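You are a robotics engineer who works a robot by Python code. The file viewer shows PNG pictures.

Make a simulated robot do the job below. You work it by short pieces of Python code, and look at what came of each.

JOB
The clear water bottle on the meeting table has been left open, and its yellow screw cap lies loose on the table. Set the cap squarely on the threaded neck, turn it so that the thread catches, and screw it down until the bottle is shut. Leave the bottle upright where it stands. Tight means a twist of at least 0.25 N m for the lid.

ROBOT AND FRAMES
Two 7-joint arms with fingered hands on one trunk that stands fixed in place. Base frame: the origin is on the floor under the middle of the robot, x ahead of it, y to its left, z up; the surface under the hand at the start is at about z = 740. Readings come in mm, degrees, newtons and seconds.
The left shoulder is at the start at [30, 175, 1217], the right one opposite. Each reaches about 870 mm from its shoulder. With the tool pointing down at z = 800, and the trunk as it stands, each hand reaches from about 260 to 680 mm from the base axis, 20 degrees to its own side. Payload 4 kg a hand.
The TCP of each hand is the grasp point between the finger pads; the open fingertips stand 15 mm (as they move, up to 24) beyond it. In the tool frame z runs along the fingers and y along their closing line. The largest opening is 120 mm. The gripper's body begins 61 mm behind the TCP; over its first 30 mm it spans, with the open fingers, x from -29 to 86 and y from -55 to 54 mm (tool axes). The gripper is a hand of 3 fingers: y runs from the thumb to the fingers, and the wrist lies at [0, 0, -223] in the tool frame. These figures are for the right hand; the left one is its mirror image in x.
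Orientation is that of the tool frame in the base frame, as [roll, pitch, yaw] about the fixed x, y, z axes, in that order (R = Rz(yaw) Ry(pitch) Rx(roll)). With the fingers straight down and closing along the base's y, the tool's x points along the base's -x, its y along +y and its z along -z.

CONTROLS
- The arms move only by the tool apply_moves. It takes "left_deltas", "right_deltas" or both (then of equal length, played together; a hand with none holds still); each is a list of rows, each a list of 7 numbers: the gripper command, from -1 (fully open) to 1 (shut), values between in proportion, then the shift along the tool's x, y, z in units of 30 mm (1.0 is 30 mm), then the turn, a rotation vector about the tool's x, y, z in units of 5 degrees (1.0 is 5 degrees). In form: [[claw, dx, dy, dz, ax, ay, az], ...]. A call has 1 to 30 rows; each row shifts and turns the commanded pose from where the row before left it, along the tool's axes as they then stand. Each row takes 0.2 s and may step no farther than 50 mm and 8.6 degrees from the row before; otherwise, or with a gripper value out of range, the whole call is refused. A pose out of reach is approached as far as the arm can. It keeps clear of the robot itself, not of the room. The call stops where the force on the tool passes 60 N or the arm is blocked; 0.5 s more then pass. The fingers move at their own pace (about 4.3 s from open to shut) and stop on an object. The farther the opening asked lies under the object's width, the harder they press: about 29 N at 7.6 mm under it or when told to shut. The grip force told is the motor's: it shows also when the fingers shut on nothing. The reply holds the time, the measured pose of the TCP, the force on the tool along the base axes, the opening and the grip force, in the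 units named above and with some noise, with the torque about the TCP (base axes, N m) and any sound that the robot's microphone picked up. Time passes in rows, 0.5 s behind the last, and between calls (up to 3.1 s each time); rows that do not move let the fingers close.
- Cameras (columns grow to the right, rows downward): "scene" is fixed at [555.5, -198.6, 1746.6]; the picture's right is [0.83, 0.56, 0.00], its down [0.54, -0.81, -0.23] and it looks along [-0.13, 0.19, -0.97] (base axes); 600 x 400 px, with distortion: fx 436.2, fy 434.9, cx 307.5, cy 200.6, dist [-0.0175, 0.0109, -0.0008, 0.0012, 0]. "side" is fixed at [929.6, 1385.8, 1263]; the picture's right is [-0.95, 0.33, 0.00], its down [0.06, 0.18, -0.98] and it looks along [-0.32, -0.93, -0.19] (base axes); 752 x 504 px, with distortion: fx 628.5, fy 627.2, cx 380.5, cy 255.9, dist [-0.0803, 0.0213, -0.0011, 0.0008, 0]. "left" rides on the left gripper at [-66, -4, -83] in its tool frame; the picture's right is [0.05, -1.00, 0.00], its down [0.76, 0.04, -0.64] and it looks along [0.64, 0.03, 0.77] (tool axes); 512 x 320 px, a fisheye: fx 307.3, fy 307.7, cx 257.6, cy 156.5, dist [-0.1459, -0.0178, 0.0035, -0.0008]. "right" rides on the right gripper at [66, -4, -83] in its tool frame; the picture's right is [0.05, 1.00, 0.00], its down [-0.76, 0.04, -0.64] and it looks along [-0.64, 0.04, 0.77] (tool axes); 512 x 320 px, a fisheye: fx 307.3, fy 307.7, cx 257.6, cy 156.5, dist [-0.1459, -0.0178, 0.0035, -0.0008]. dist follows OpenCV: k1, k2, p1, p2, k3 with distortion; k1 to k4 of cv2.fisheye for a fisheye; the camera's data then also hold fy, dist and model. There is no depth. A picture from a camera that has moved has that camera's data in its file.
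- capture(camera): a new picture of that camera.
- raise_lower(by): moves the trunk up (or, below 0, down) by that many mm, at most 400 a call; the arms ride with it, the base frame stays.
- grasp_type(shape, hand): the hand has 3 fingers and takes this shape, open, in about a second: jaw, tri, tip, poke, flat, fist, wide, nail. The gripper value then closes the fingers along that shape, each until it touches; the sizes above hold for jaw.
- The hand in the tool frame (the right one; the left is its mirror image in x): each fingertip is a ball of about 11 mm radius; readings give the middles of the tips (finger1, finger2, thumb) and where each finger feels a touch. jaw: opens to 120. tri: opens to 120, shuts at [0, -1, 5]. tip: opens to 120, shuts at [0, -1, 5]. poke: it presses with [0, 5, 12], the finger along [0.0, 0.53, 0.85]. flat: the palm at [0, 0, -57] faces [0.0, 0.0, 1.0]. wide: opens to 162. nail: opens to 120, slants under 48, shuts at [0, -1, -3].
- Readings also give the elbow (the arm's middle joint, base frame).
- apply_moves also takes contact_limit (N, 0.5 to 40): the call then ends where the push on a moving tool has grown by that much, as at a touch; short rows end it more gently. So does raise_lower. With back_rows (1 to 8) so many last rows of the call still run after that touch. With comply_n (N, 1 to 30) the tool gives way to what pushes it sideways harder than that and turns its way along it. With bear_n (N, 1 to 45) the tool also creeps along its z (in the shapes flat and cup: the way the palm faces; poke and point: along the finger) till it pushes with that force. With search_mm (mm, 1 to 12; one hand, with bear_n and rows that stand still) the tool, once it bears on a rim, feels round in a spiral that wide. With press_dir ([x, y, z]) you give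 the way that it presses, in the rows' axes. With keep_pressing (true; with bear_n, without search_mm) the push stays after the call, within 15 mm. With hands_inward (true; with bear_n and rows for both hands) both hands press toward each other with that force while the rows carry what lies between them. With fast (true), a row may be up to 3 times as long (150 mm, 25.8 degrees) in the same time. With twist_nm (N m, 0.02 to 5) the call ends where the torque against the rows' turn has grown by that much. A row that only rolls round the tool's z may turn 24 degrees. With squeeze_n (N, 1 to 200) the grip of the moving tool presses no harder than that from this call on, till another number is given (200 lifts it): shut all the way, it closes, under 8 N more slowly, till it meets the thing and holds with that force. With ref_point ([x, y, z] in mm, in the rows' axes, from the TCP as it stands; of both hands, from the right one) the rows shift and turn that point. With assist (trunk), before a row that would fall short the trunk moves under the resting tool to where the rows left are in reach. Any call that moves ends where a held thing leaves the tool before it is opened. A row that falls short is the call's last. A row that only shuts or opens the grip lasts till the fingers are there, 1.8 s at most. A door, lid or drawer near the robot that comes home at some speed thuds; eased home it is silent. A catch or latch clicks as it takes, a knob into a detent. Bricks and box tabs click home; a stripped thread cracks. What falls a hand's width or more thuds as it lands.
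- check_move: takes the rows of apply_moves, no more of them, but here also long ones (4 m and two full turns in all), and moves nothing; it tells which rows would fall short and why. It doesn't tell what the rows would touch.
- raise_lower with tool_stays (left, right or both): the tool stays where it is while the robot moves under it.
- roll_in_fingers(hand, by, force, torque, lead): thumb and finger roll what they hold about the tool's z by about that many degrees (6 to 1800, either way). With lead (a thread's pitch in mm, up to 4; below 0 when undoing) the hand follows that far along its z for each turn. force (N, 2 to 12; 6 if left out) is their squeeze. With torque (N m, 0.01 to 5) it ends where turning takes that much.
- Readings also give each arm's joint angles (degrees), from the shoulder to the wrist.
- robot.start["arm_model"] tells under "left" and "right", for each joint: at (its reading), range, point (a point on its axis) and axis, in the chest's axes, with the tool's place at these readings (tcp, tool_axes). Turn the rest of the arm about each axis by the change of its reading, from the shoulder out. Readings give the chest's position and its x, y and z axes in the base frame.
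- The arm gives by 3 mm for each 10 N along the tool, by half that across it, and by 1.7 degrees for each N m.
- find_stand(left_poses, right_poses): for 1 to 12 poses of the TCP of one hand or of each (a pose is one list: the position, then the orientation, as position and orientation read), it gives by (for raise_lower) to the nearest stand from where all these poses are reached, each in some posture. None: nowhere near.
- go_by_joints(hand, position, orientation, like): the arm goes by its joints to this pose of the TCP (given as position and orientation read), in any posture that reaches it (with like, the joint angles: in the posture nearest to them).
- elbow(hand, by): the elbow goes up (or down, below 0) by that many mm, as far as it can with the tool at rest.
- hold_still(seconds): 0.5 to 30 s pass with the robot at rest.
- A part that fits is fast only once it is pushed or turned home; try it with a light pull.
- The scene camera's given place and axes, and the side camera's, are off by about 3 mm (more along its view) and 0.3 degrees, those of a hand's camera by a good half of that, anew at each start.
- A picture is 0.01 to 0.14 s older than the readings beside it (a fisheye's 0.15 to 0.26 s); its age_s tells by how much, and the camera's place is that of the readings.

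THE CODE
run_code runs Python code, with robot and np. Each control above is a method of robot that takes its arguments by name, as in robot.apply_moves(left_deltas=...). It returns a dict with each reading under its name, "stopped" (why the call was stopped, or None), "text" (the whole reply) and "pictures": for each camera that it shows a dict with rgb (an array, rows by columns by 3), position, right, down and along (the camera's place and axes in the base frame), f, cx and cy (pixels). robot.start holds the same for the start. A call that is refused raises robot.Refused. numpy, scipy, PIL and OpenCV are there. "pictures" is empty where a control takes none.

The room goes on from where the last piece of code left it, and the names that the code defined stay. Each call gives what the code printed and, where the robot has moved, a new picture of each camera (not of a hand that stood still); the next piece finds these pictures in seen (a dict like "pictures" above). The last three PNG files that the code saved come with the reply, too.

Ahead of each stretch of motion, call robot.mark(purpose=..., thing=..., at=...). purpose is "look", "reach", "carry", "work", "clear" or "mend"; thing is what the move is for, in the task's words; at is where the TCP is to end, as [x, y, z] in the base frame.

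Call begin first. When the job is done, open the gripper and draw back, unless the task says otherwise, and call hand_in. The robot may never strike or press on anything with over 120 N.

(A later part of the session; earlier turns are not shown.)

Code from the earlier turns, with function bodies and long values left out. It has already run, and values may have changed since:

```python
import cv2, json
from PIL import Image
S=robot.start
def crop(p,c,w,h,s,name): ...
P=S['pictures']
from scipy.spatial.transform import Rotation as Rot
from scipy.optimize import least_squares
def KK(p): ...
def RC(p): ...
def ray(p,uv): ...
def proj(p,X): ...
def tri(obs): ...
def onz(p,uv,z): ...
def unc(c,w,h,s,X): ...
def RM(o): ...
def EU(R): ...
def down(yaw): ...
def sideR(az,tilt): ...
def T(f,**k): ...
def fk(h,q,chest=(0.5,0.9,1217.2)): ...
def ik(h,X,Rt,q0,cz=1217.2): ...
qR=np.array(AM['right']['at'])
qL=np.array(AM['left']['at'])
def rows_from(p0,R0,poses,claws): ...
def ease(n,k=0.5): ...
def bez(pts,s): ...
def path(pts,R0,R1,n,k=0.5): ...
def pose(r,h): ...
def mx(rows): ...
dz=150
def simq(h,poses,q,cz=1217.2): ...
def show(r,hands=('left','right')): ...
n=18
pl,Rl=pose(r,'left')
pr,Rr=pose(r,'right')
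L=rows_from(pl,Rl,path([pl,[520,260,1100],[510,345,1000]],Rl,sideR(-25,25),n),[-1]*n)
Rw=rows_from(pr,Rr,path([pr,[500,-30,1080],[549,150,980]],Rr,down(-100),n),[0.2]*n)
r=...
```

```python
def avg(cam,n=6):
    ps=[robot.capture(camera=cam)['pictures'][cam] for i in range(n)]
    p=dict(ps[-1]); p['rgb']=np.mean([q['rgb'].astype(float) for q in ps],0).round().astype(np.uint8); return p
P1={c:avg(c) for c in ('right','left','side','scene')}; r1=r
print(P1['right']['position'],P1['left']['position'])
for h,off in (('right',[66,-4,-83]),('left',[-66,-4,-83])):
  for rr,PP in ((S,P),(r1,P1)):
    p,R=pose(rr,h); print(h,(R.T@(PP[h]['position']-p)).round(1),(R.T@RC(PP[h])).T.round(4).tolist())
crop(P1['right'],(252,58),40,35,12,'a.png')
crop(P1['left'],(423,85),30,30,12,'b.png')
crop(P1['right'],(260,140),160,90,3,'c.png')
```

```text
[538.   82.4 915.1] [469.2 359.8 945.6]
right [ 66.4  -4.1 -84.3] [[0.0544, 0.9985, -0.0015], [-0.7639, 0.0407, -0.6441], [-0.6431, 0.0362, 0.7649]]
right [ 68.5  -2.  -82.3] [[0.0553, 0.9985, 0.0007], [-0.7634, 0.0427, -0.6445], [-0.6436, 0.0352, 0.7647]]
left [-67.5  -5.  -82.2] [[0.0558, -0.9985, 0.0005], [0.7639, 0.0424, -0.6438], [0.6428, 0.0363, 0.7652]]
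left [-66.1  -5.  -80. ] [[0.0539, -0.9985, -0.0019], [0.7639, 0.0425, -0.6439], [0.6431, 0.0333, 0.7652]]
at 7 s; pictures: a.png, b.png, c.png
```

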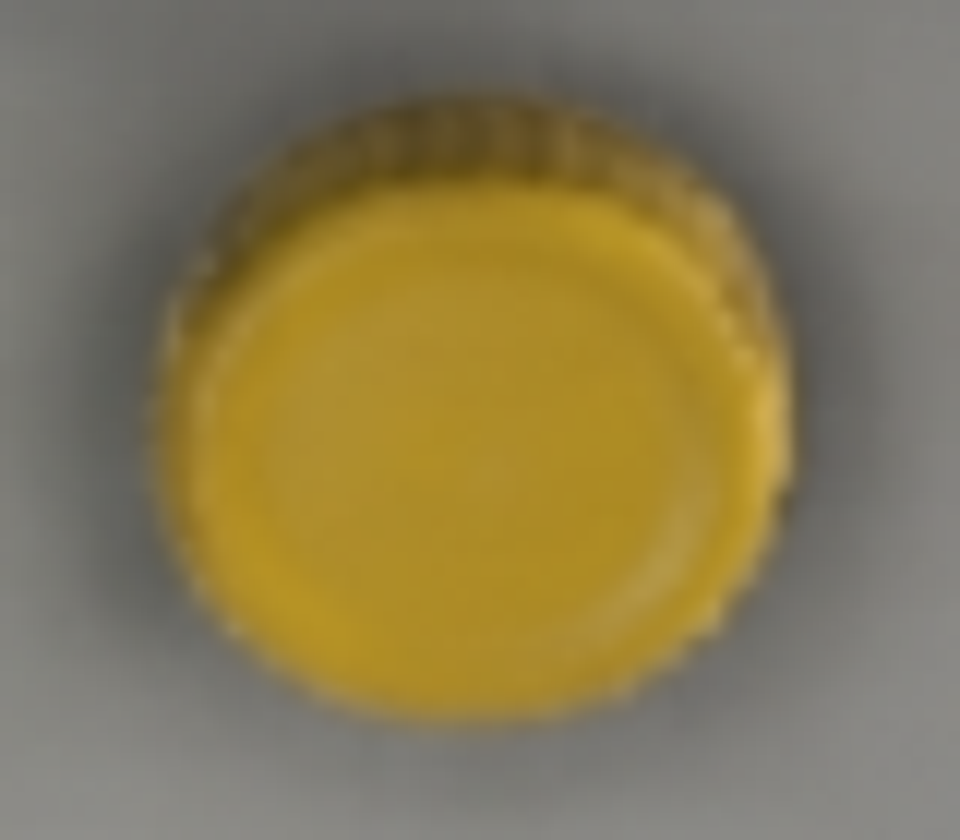

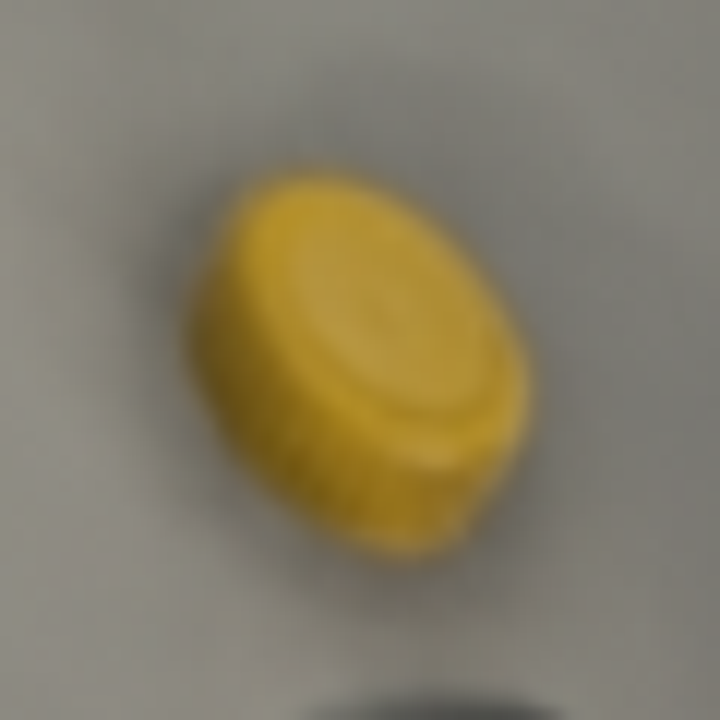

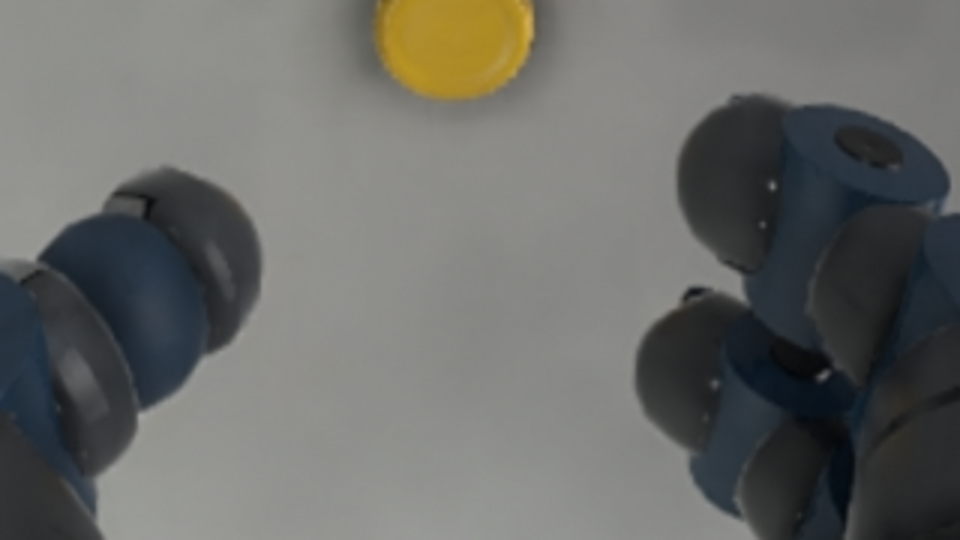

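```python
from scipy.spatial import ConvexHull
from scipy import ndimage as ndi
def orth(M):
    u,s,v=np.linalg.svd(M);return u@v
CT={'right':(np.array([66.3,-3.8,-83.0]),orth(np.array([[0.0547,0.9985,-0.0002],[-0.7638,0.0418,-0.6441],[-0.6432,0.0352,0.7649]]).T)),
    'left':(np.array([-66.3,-3.8,-83.0]),orth(np.array([[0.0547,-0.9985,-0.0002],[0.7638,0.0418,-0.6441],[0.6432,0.0352,0.7649]]).T))}
def cpose(h,p=None):
    if p is None: p=robot.capture(camera=h)['pictures'][h]
    R=orth(RC(p))@CT[h][1].T; return p['position']-R@CT[h][0],R
def yel(p):
    a=p['rgb'].astype(float); return ((a[...,0]+a[...,1])/2-a[...,2])/(a.sum(2)/3+15)
def outline(p,c,w,th=0.42,s=6):
    y=yel(p); x0,y0=max(int(c[0]-w),0),max(int(c[1]-w),0); sub=y[y0:int(c[1]+w),x0:int(c[0]+w)]
    u=cv2.resize(sub,None,fx=s,fy=s,interpolation=cv2.INTER_CUBIC)
    cs,_=cv2.findContours((u>th).astype(np.uint8),cv2.RETR_EXTERNAL,cv2.CHAIN_APPROX_NONE)
    k=max(cs,key=cv2.contourArea)[:,0,:].astype(float); k=k[::max(1,len(k)//120)]
    return (k+.5)/s-.5+[x0,y0]
def circ(C,rad,R=np.eye(3),n=90):
    a=np.linspace(0,2*np.pi,n,endpoint=False); return np.array(C)+rad*(np.outer(np.cos(a),R[:,0])+np.outer(np.sin(a),R[:,1]))
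def capsil(p,C,rad,hh,R=np.eye(3)):
    C=np.array(C);u=R[:,2]
    return proj(p,np.r_[circ(C,rad-1,R),circ(C-u*1,rad,R),circ(C-u*hh,rad,R)])
def sd(pts,sil):
    e=ConvexHull(sil).equations; return (pts@e[:,:2].T+e[:,2]).max(1)
views=[(P1['right'],(252,58),40,1),(P1['left'],(423,85),30,1),(P['right'],(457,79),20,1),(P1['side'],(362,378),15,.5),(P['scene'],(388,177),15,.5)]
ol=[outline(*v[:3]) for v in views]
for sel in ([0,1],[0,2],[0,1,2],[0,1,2,3,4]):
    s=least_squares(lambda x:np.concatenate([views[i][3]*sd(ol[i],capsil(views[i][0],x[:3],x[3],x[4])) for i in sel]),[549,150,753,15.7,13])
    print(sel,s.x.round(2),np.sqrt(np.mean(s.fun**2)).round(2))
for i in range(5):
    s=least_squares(lambda x:sd(ol[i],capsil(views[i][0],[x[0],x[1],740+x[3]],x[2],x[3])),[549,150,15.7,13]); print(i,s.x.round(2),np.sqrt(np.mean(s.fun**2)).round(2))
p,R=cpose('right',P1['right']);print(p,EU(R)); print(cpose('right',P['right'])[0],EU(cpose('right',P['right'])[1]))
def overlay(p,sets,c,w,h,s,name):
    im=np.array(crop(p,c,w,h,s,None))
    for X,col in sets:
        for u in proj(p,X):
            cv2.circle(im,tuple(int(round(v)) for v in ((u+.5-[c[0]-w,c[1]-h])*s-.5)),1,col,-1)
    im=Image.fromarray(im)
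    if name: im.save(name)
    return im
def ball(pc,C,rad):
    d=C-pc['position'];d/=np.linalg.norm(d);a=np.cross(d,[0.3,0.5,1]);a/=np.linalg.norm(a);return circ(C,rad,np.array([a,np.cross(d,a),d]).T)
overlay(P1['right'],[(ball(P1['right'],p+R@np.array(t),11),(255,0,0)) for t in r1['right_fingertips']],(260,140),160,90,4,'c.png')
```

```text
[0, 1] [550.84 148.73 749.32  15.41  11.94] 0.59
[0, 2] [550.54 148.46 749.16  15.46  10.28] 0.27
[0, 1, 2] [550.85 148.75 749.11  15.42  11.43] 0.48
[0, 1, 2, 3, 4] [550.76 148.67 749.61  15.4   11.41] 0.59
0 [550.38 147.79  15.22  11.3 ] 0.28
1 [550.77 151.77  15.16  12.31] 0.14
2 [550.39 146.88  14.82  10.65] 0.12
3 [545.75 146.25  14.99  12.18] 0.13
4 [552.82 150.85  15.22   8.78] 0.09
[546.19348265 148.47988533 832.24201549] [-179.86, 0.13, -100.16]
[ 470.19015163 -251.04276626 1101.89018738] [-179.98, -0.01, 179.99]
at 7 s; pictures: c.png
```

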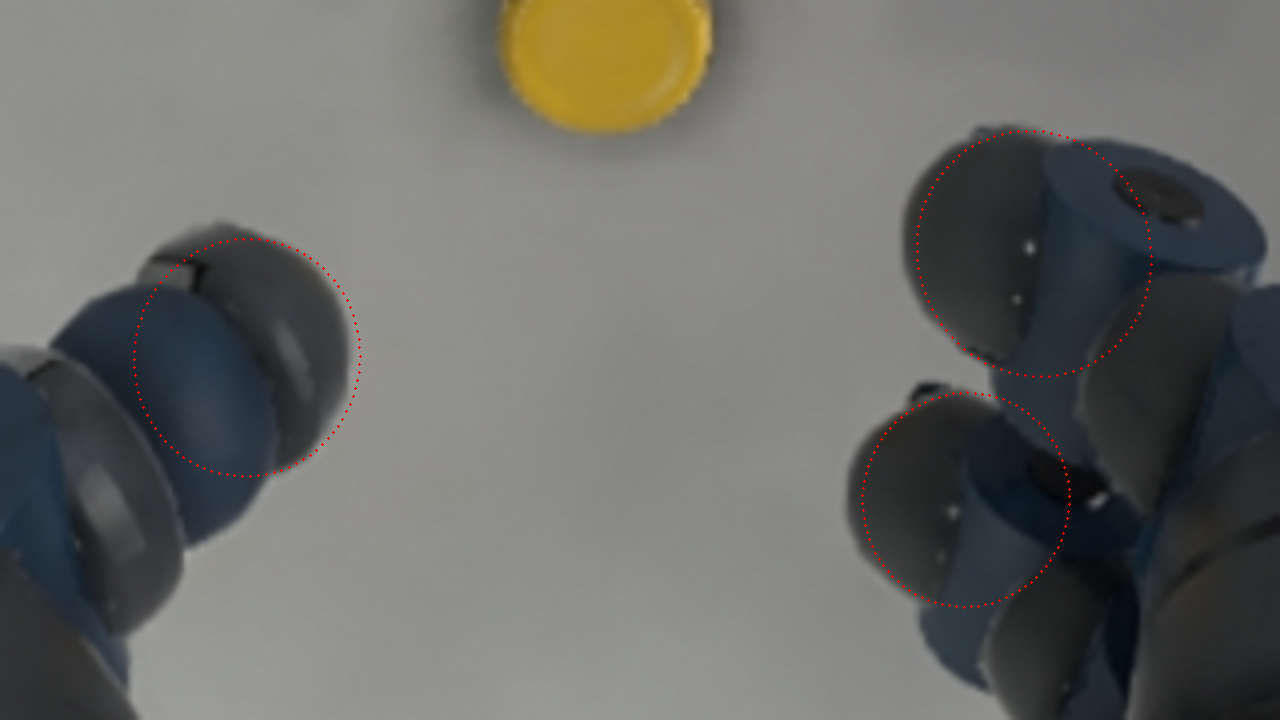

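```python
p,R=cpose('right')
C=np.array([550.6,148.4,750.])+R@np.array([0,1.2,0])
Rg=down(-100)
tgt=C-Rg@np.array([-0.2,1.6,0]); tgt[2]=765
print(p,tgt)
robot.mark(purpose='reach',thing='yellow screw cap',at=[float(tgt[0]),float(tgt[1]),755])
n=6
r=robot.apply_moves(right_deltas=rows_from(p,R,path([p,tgt+[0,0,25],tgt],R,Rg,n,0.8),[0.33]*n)); show(r,['right'])
P2={c:avg(c) for c in ('right','left')}
p,R=cpose('right',P2['right']);print(p,EU(R))
def fitcap(pc,c,w,x0,free_h=True):
    o=outline(pc,c,w)
    s=least_squares(lambda x:sd(o,capsil(pc,x[:3],15.35,x[3])),list(x0)+[12],loss='soft_l1',f_scale=.5); return s.x,np.sqrt(np.mean(s.fun**2))
x,e=fitcap(P2['right'],proj(P2['right'],C)[0],70,C);print(x,e,R.T@(x[:3]-p))
crop(P2['right'],(260,140),160,90,3,'c.png');crop(P2['left'],(423,75),70,60,7,'b.png')
```

```text
[546.19348265 148.47988533 832.24201549] [550.95980158 148.13697861 765.        ]
t 8.8 stopped None
  right_position: [552.8, 149.7, 766.0]
  right_orientation: [-180.0, 0.0, -100.2]
  right_ft_force: [-0.4, -0.1, -1.0]
  right_torque: [0.01, 0.0, 0.03]
  right_width: 40.6
  right_gripper_force: 0.0
  right_shape: tri
  right_fingertips: [[14.8, 30.5, 4.8], [-15.5, 29.9, 4.1], [-0.1, -31.3, 3.8]]
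  right_joint angles: [-21.3, 87.3, 18.3, 44.1, -41.2, 64.8, -123.0]
  right_elbow: [336.6, -46.4, 1094.2]
  right joints allow a turn about the tool's z of: [320.0, -50.0]
  trunk travel left (down, up): [-129.0, 411.0]
  chest position: [0.8, 0.1, 1066.9]
[552.07611634 150.06767416 765.00151255] [179.96, 0.09, -100.12]
[552.31042694 151.81800702 746.05582282  14.80389727] 0.6065580356379962 [-1.73599731  0.06459184 18.94834734]
at 9 s; pictures: scene, right, side, c.png, b.png
```

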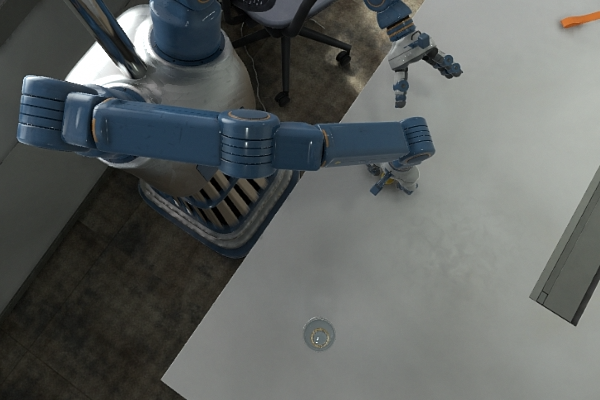

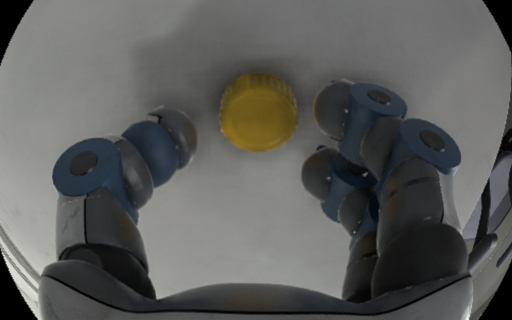

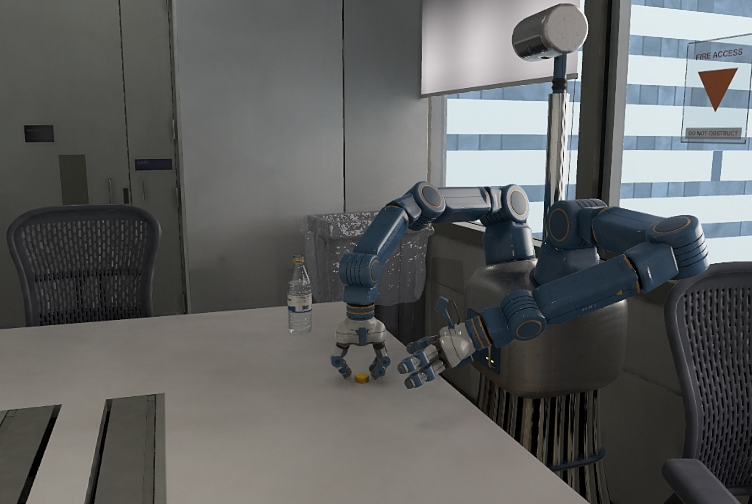

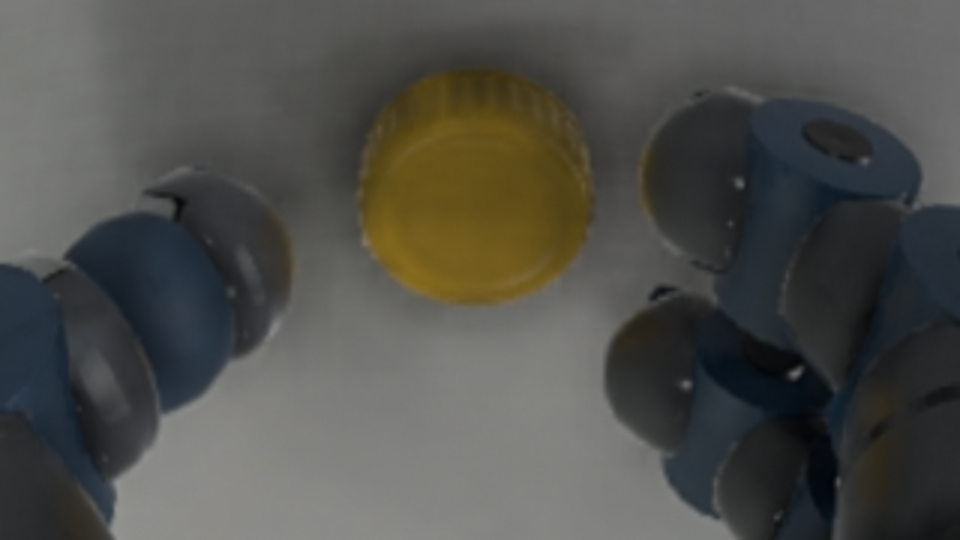

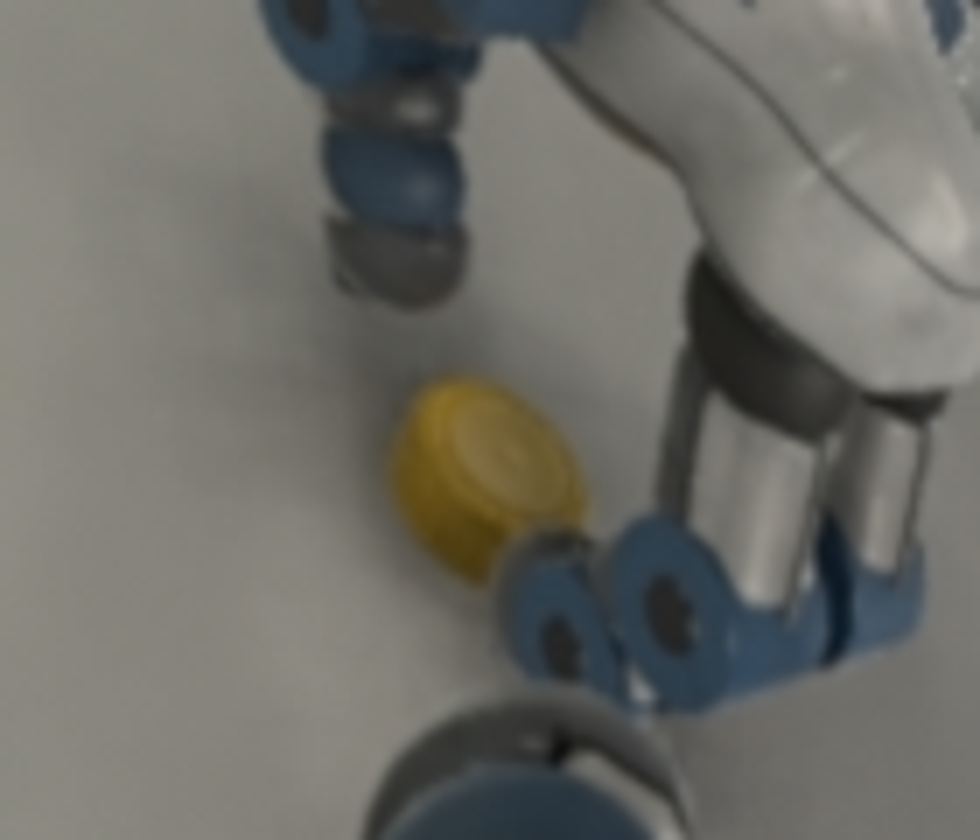

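```python
r=robot.apply_moves(right_deltas=[[0.33,0,0,d/30,0,0,0] for d in (3,3,1.5,1,1,1,1,1,1,1)],contact_limit=2.5); show(r,['right'])
P3={c:avg(c) for c in ('right','left')}
p,R=cpose('right',P3['right']);print(p,EU(R))
x,e=fitcap(P3['right'],proj(P3['right'],C)[0],70,C);print(x,e,R.T@(x[:3]-p))
o=outline(P3['right'],proj(P3['right'],C)[0],70)
s=least_squares(lambda x:sd(o,capsil(P3['right'],p+R@np.array([x[0],x[1],16-x[3]]),x[2],x[3])),[0,0,15,12],loss='soft_l1',f_scale=.5);print(s.x,np.sqrt(np.mean(s.fun**2)))
x=s.x
overlay(P3['right'],[(circ(p+R@np.array([x[0],x[1],16-x[3]]),x[2]-1),(255,0,0)),(circ(p+R@np.array([x[0],x[1],16]),x[2]),(0,255,0))]+[(ball(P3['right'],p+R@np.array(t),11),(255,0,0)) for t in r['right_fingertips']],(260,140),120,80,5,'c.png');crop(P3['left'],(423,75),70,60,7,'b.png')
```

```text
t 10.6 stopped stopped in row 6 (right hand): the force on the tool changed by as much as was asked; the commanded pose now lies on the row's line, as far along as the tool got
  right_position: [552.5, 150.4, 758.4]
  right_orientation: [-179.9, 0.0, -100.2]
  right_ft_force: [-0.8, -0.1, 3.1]
  right_torque: [-0.01, -0.07, 0.0]
  right_width: 39.8
  right_gripper_force: 0.1
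  right_shape: tri
  right_fingertips: [[14.8, 30.5, 4.8], [-15.5, 29.9, 4.1], [-0.7, -30.5, 2.7]]
  right_touch: [-, -, [0.6, -32.9, 18.0]]
  right_joint angles: [-21.1, 88.2, 18.1, 43.7, -41.3, 64.2, -123.0]
  right_elbow: [340.3, -42.8, 1090.0]
  right joints allow a turn about the tool's z of: [320.0, -50.0]
  trunk travel left (down, up): [-129.0, 411.0]
  chest position: [0.6, 0.1, 1066.9]
  stopped in row 6 (right hand): the force on the tool changed by as much as was asked; the commanded pose now lies on the row's line, as far along as the tool got
[551.48427127 148.63137437 757.90340196] [-179.97, 0.0, -100.15]
[551.56030766 152.30613501 748.58695799  15.92940279] 1.3280468964997958 [-3.62991315  0.57731365  9.31644863]
[ 2.34316444  0.20338198 14.03887512 14.65420372] 1.3280468989762273
at 11 s; pictures: scene, right, side, c.png, b.png
```

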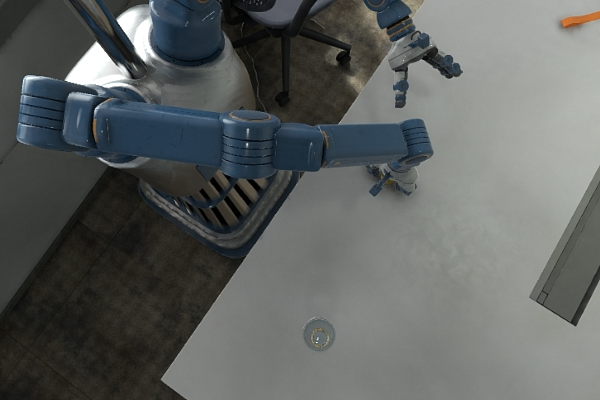

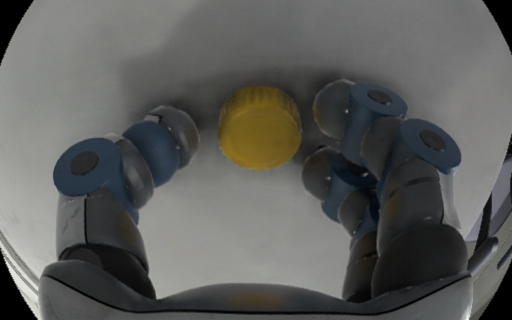

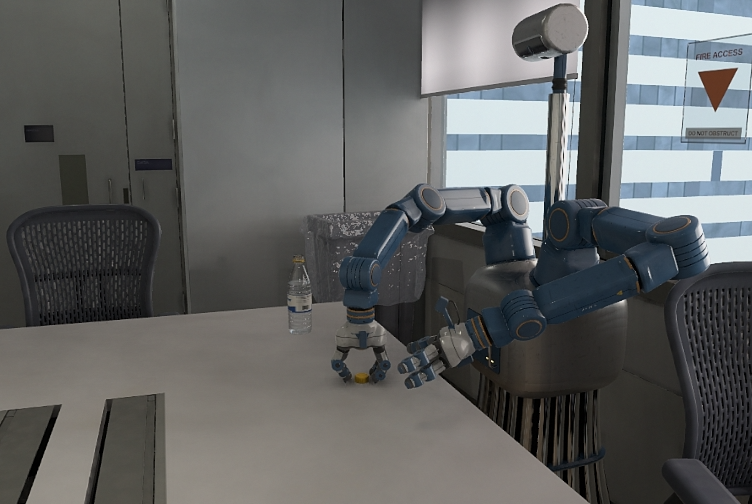

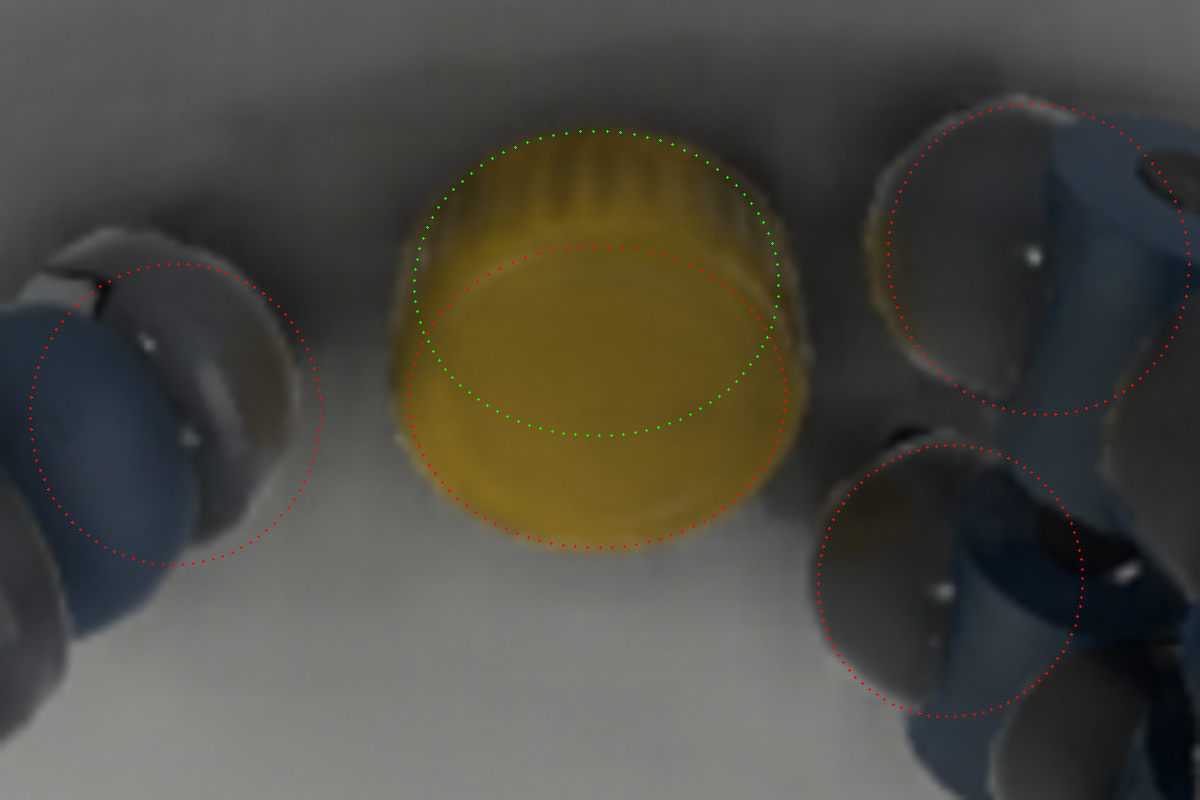

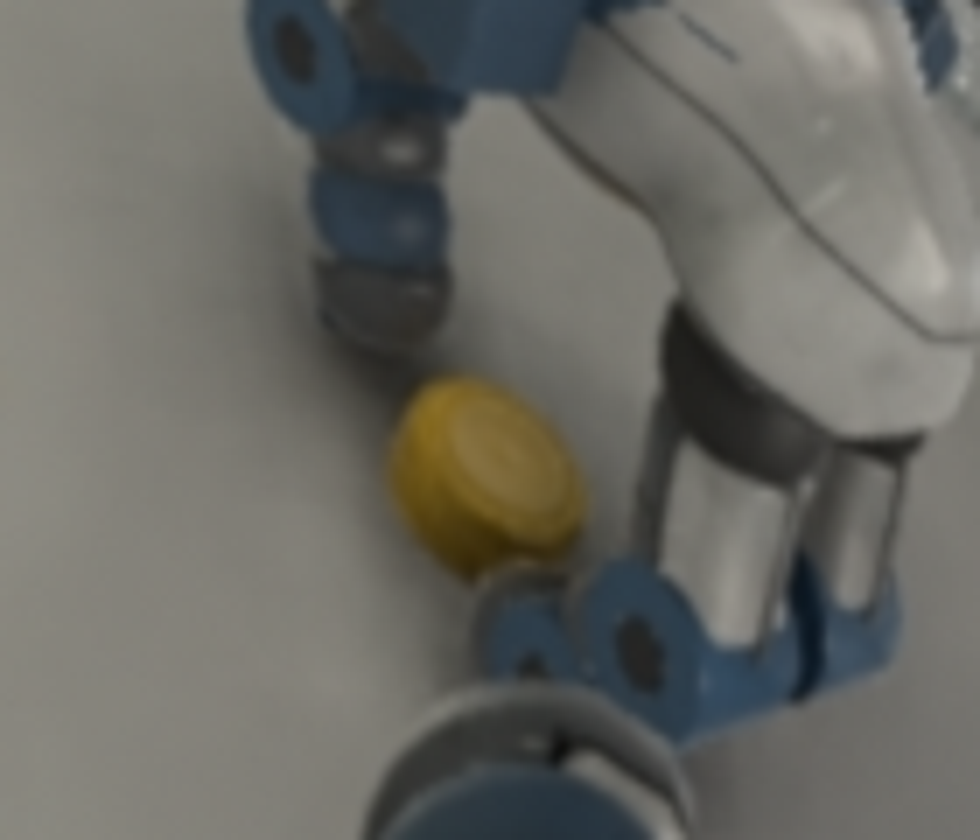

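```python
r=robot.apply_moves(right_deltas=[[1,0,0,0,0,0,0]],squeeze_n=12); show(r,['right'])
P4={c:avg(c) for c in ('right','left')}
crop(P4['right'],(260,140),120,80,5,'c.png');crop(P4['left'],(423,75),70,60,7,'b.png')
```

```text
t 12.1 stopped None
  right_position: [551.5, 148.3, 757.3]
  right_orientation: [-180.0, 0.0, -100.2]
  right_ft_force: [0.7, 0.2, 0.5]
  right_mean force: [0.09, -0.25, 1.82]
  right_torque: [0.0, -0.01, -0.01]
  right_width: 22.9
  right_gripper_force: 12.0
  right_shape: tri
  right_fingertips: [[16.3, 20.6, 4.3], [-16.0, 21.0, 4.3], [-0.4, -22.3, 2.4]]
  right_touch: [[11.1, 14.3, 3.8], [-11.1, 15.4, 4.6], [0.8, -12.5, 4.3]]
  right_joint angles: [-21.0, 88.1, 18.1, 43.9, -41.3, 64.1, -123.1]
  right_elbow: [337.8, -45.7, 1092.0]
  right joints allow a turn about the tool's z of: [320.0, -50.0]
  trunk travel left (down, up): [-129.0, 411.0]
  chest position: [0.8, 0.2, 1066.9]
at 12 s; pictures: scene, right, side, c.png, b.png
```

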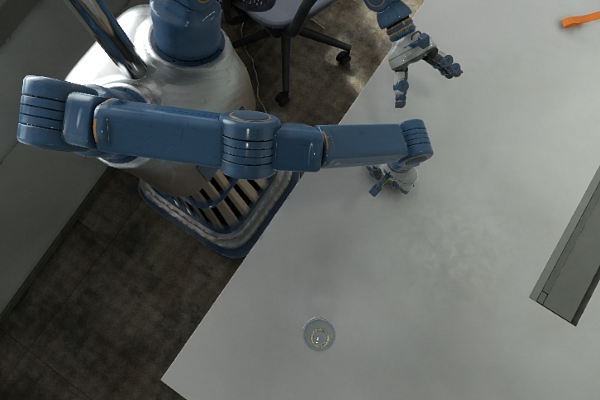

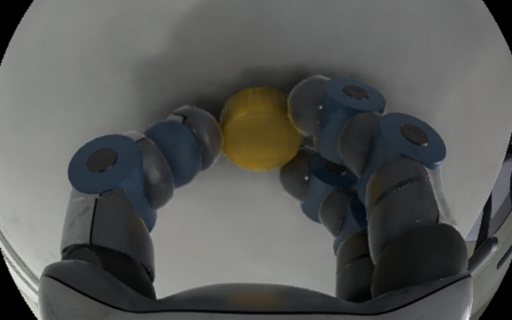

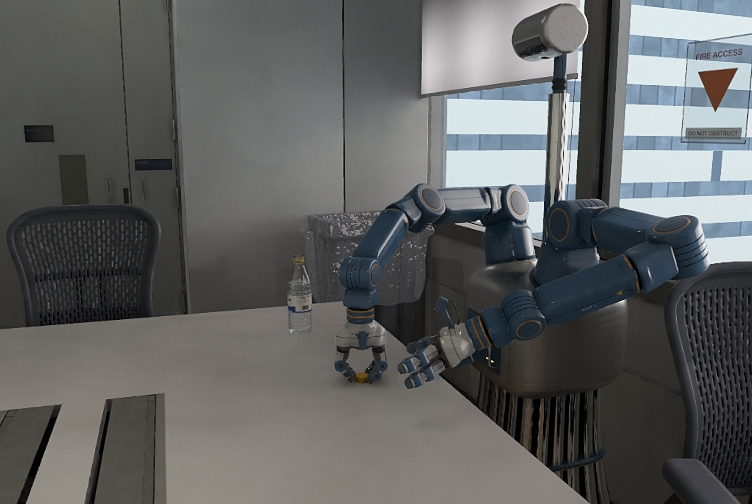

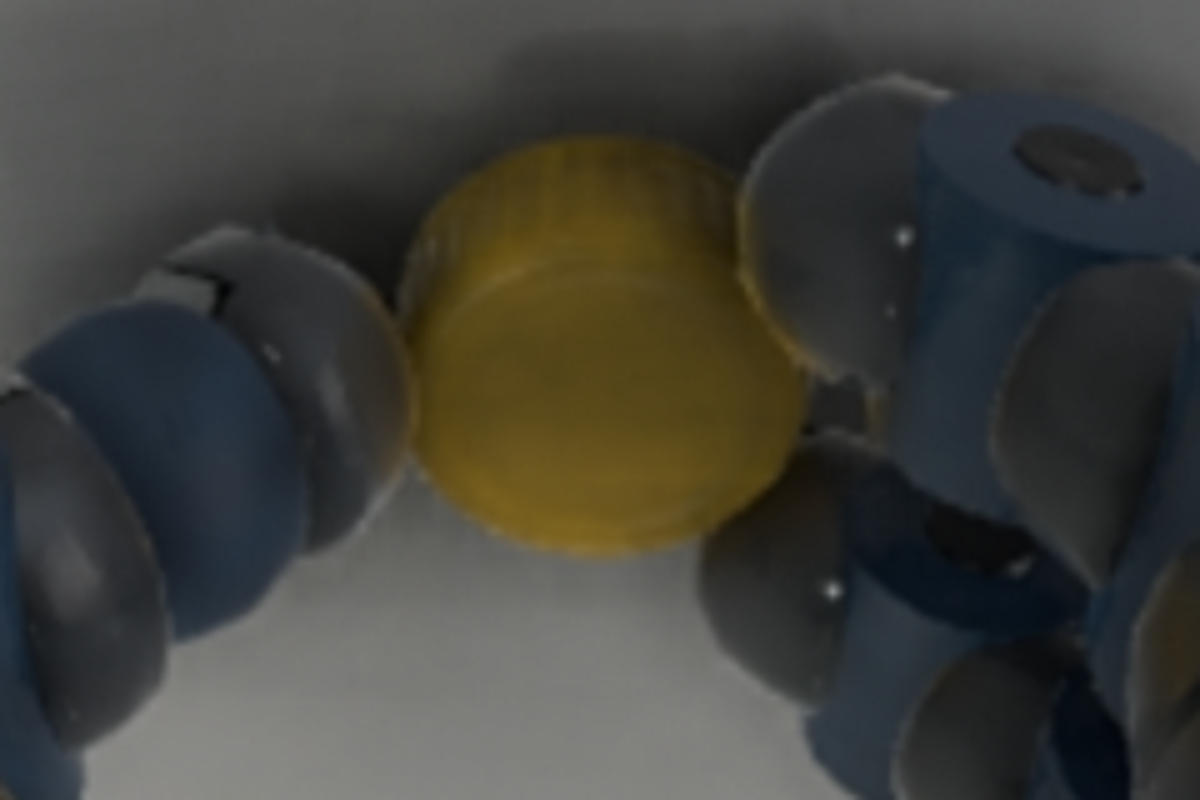

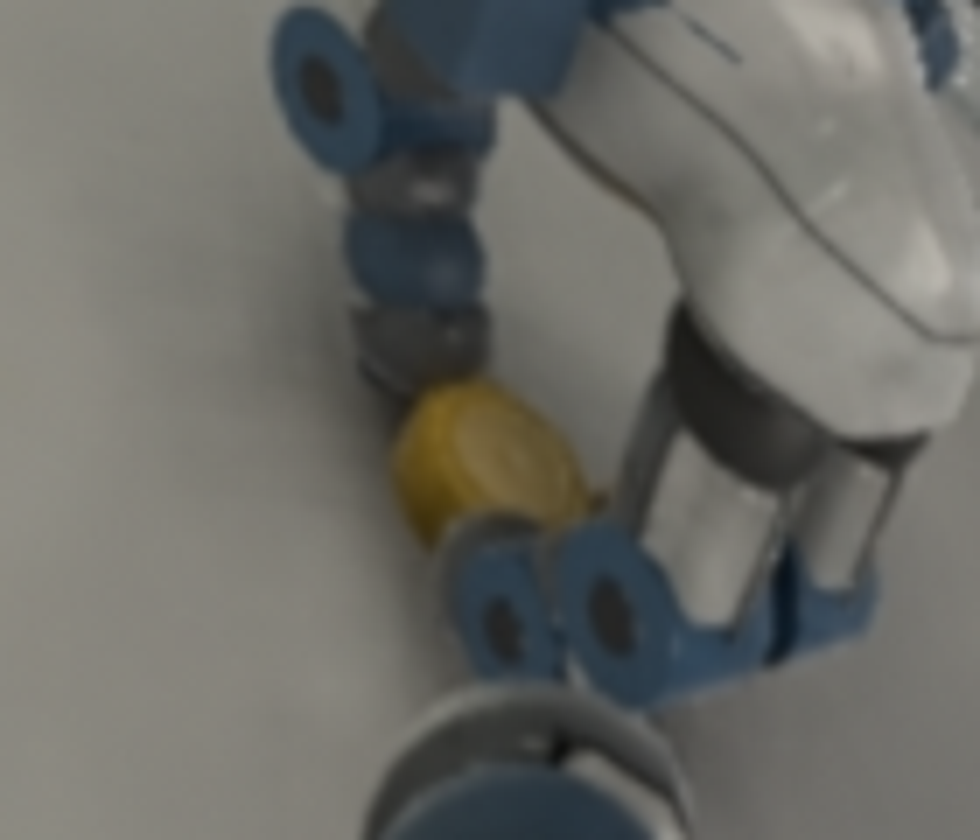

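```python
robot.mark(purpose='carry',thing='yellow screw cap',at=[604,-241,1015])
r=robot.apply_moves(right_deltas=[[1,0,0,-d/30,0,0,0] for d in (4,8,12,14)]); show(r,['right'])
P5={c:avg(c) for c in ('right','left','side')}
crop(P5['right'],(260,140),120,80,5,'c.png');crop(P5['left'],(423,60),70,60,7,'b.png');crop(P5['side'],(360,355),35,25,14,'a.png')
pr,Rr=cpose('right');pl,Rl=cpose('left')
B=np.array([602,-240.5,812]);Rb=sideR(-42,10)
n=24
Rp=path([pr,[552,140,960],[580,-60,1060],[604,-241,1015]],Rr,down(-96),n)
Lp=path([pl,[500,300,850],[470,30,840],B-100*Rb[:,2]],Rl,Rb,n)
Lr=rows_from(pl,Rl,Lp,[-1]*n);Rw=rows_from(pr,Rr,Rp,[1]*n);print(mx(Lr),mx(Rw))
print([(a[0]-b[0]).round().tolist() for a,b in zip(Rp,Lp)][::2])
T(robot.check_move,left_deltas=Lr+rows_from(*Lp[-1],[(B,Rb)],[-1]),right_deltas=Rw+[[1,0,0,0,0,0,0]]);
```

```text
t 13.3 stopped None
  right_position: [552.3, 149.7, 795.5]
  right_orientation: [-180.0, 0.1, -100.2]
  right_ft_force: [0.8, -0.6, 0.3]
  right_torque: [0.0, 0.03, -0.01]
  right_width: 22.2
  right_gripper_force: 11.8
  right_shape: tri
  right_fingertips: [[16.3, 20.6, 4.3], [-16.0, 21.8, 4.8], [-0.6, -20.8, 2.3]]
  right_touch: [[11.4, 15.1, 5.2], [-10.5, 15.3, 5.1], [0.7, -12.4, 4.1]]
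  right_joint angles: [-21.7, 83.6, 18.6, 46.4, -40.5, 66.4, -122.6]
  right_elbow: [337.8, -53.5, 1115.0]
  right joints allow a turn about the tool's z of: [320.0, -50.0]
  trunk travel left (down, up): [-129.0, 411.0]
  chest position: [0.7, 0.2, 1066.9]
(np.float64(32.4), np.float64(1.2)) (np.float64(26.7), np.float64(0.2))
[[39.0, -193.0, -43.0], [42.0, -186.0, -14.0], [48.0, -176.0, 20.0], [54.0, -164.0, 57.0], [63.0, -150.0, 93.0], [71.0, -134.0, 126.0], [78.0, -119.0, 153.0], [84.0, -104.0, 173.0], [86.0, -91.0, 186.0], [85.0, -81.0, 191.0], [82.0, -73.0, 191.0], [77.0, -68.0, 188.0]]
every row is in reach
left fingertips at the last pose, as now bent (base frame): [[654.0, -192.0, 826.0], [650.0, -188.0, 796.0], [555.0, -295.0, 811.0]]
right fingertips at the last pose, as now bent (base frame): [[586.0, -253.0, 1011.0], [588.0, -221.0, 1010.0], [629.0, -241.0, 1012.0]]
at 13 s; pictures: scene, right, side, c.png, b.png, a.png
```

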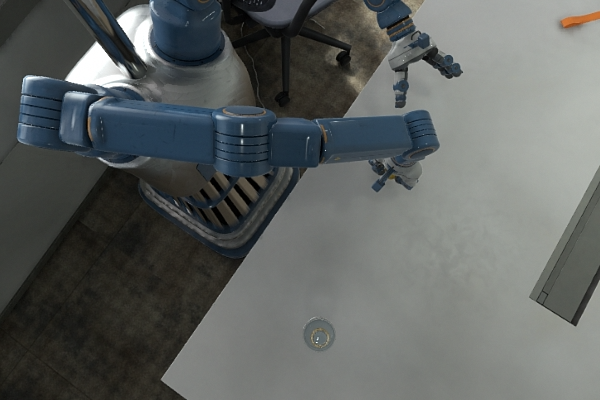

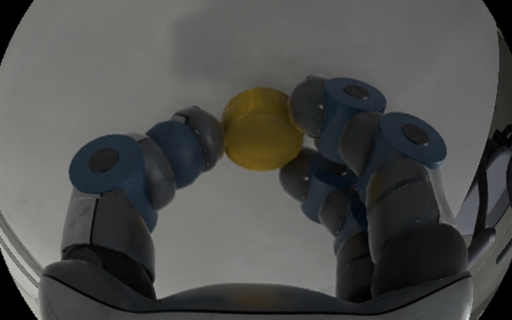

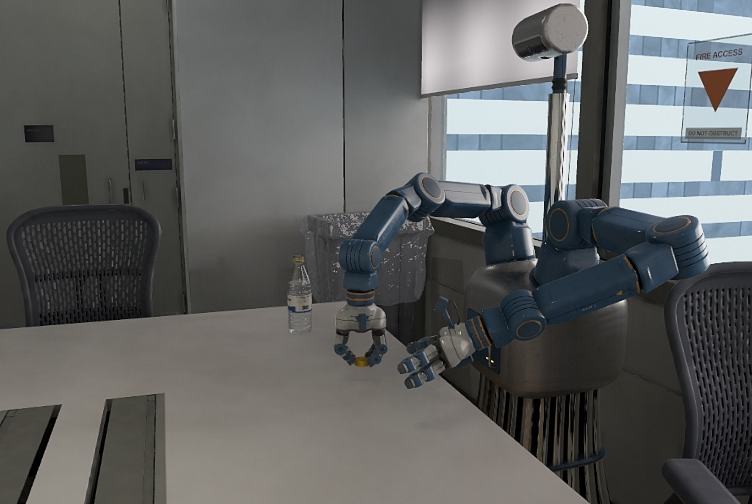

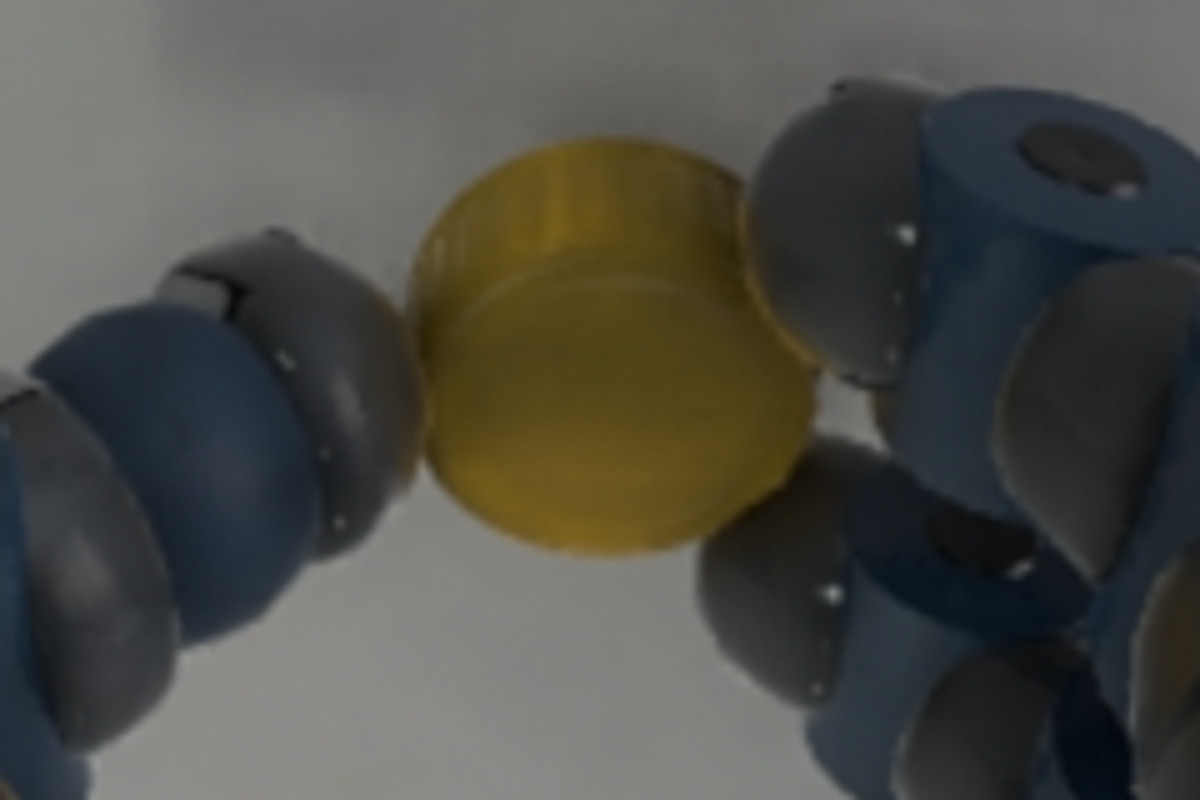

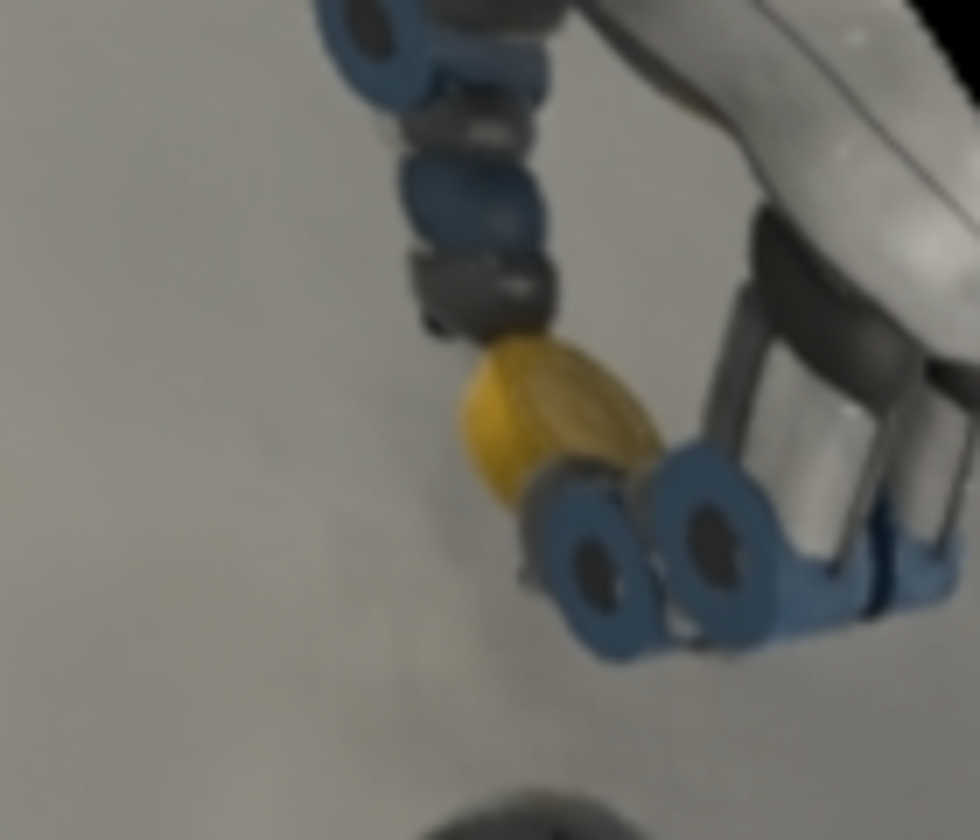

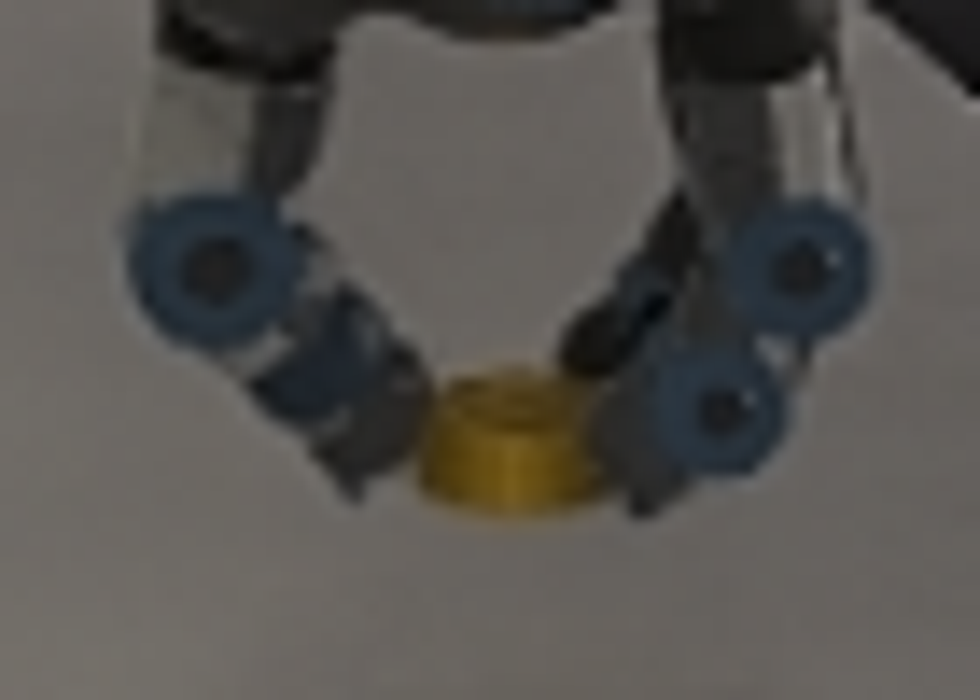

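```python
robot.mark(purpose='carry',thing='yellow screw cap',at=[604,-241,1015])
r=robot.apply_moves(left_deltas=Lr,right_deltas=Rw); show(r); r6=r
P6={c:avg(c) for c in ('right','left','side','scene')}
for h in ('left','right'):
    p,R=cpose(h,P6[h]);print(h,p.round(1),EU(R))
crop(P6['right'],(260,90),100,90,5,'c.png');crop(P6['left'],(256,110),160,110,3,'b.png');crop(P6['side'],(330,270),80,80,6,'a.png')
```

```text
t 18.5 stopped None
  left_position: [528.9, -172.4, 830.0]
  left_orientation: [-179.1, 79.9, 138.9]
  left_ft_force: [-0.1, 0.1, 0.5]
  left_torque: [-0.02, 0.0, 0.02]
  left_width: 120.1
  left_gripper_force: 0.1
  left_shape: jaw
  left_fingertips: [[-15.9, 70.9, 5.4], [14.5, 71.1, 4.5], [-0.2, -72.1, 3.1]]
  left_joint angles: [20.3, 90.8, 42.4, 107.4, -23.7, -51.5, 23.4]
  left_elbow: [348.3, 251.6, 1005.4]
  right_position: [607.5, -239.0, 1013.2]
  right_orientation: [179.7, -0.4, -95.5]
  right_ft_force: [-0.8, -0.5, 0.0]
  right_torque: [-0.04, 0.02, -0.02]
  right_width: 21.4
  right_gripper_force: 11.8
  right_shape: tri
  right_fingertips: [[14.7, 21.1, 3.7], [-15.4, 20.9, 4.6], [0.3, -22.4, 2.3]]
  right_touch: [[9.5, 15.4, 5.4], [-11.3, 13.7, 4.6], [0.2, -12.6, 3.6]]
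  right_joint angles: [9.3, 48.9, 21.1, 52.2, -36.1, 84.6, -164.5]
  right_elbow: [299.0, -271.9, 1240.0]
  left joints allow a turn about the tool's z of: [290.0, -190.0]
  right joints allow a turn about the tool's z of: [360.0, -10.0]
  trunk travel left (down, up): [-129.0, 411.0]
  chest position: [0.9, 0.4, 1066.9]
left [ 528.6 -171.8  828.3] [-179.51, 79.92, 138.53]
right [ 607.9 -240.8 1012.3] [179.76, -0.42, -95.54]
at 19 s; pictures: scene, right, left, side, c.png, b.png, a.png
```

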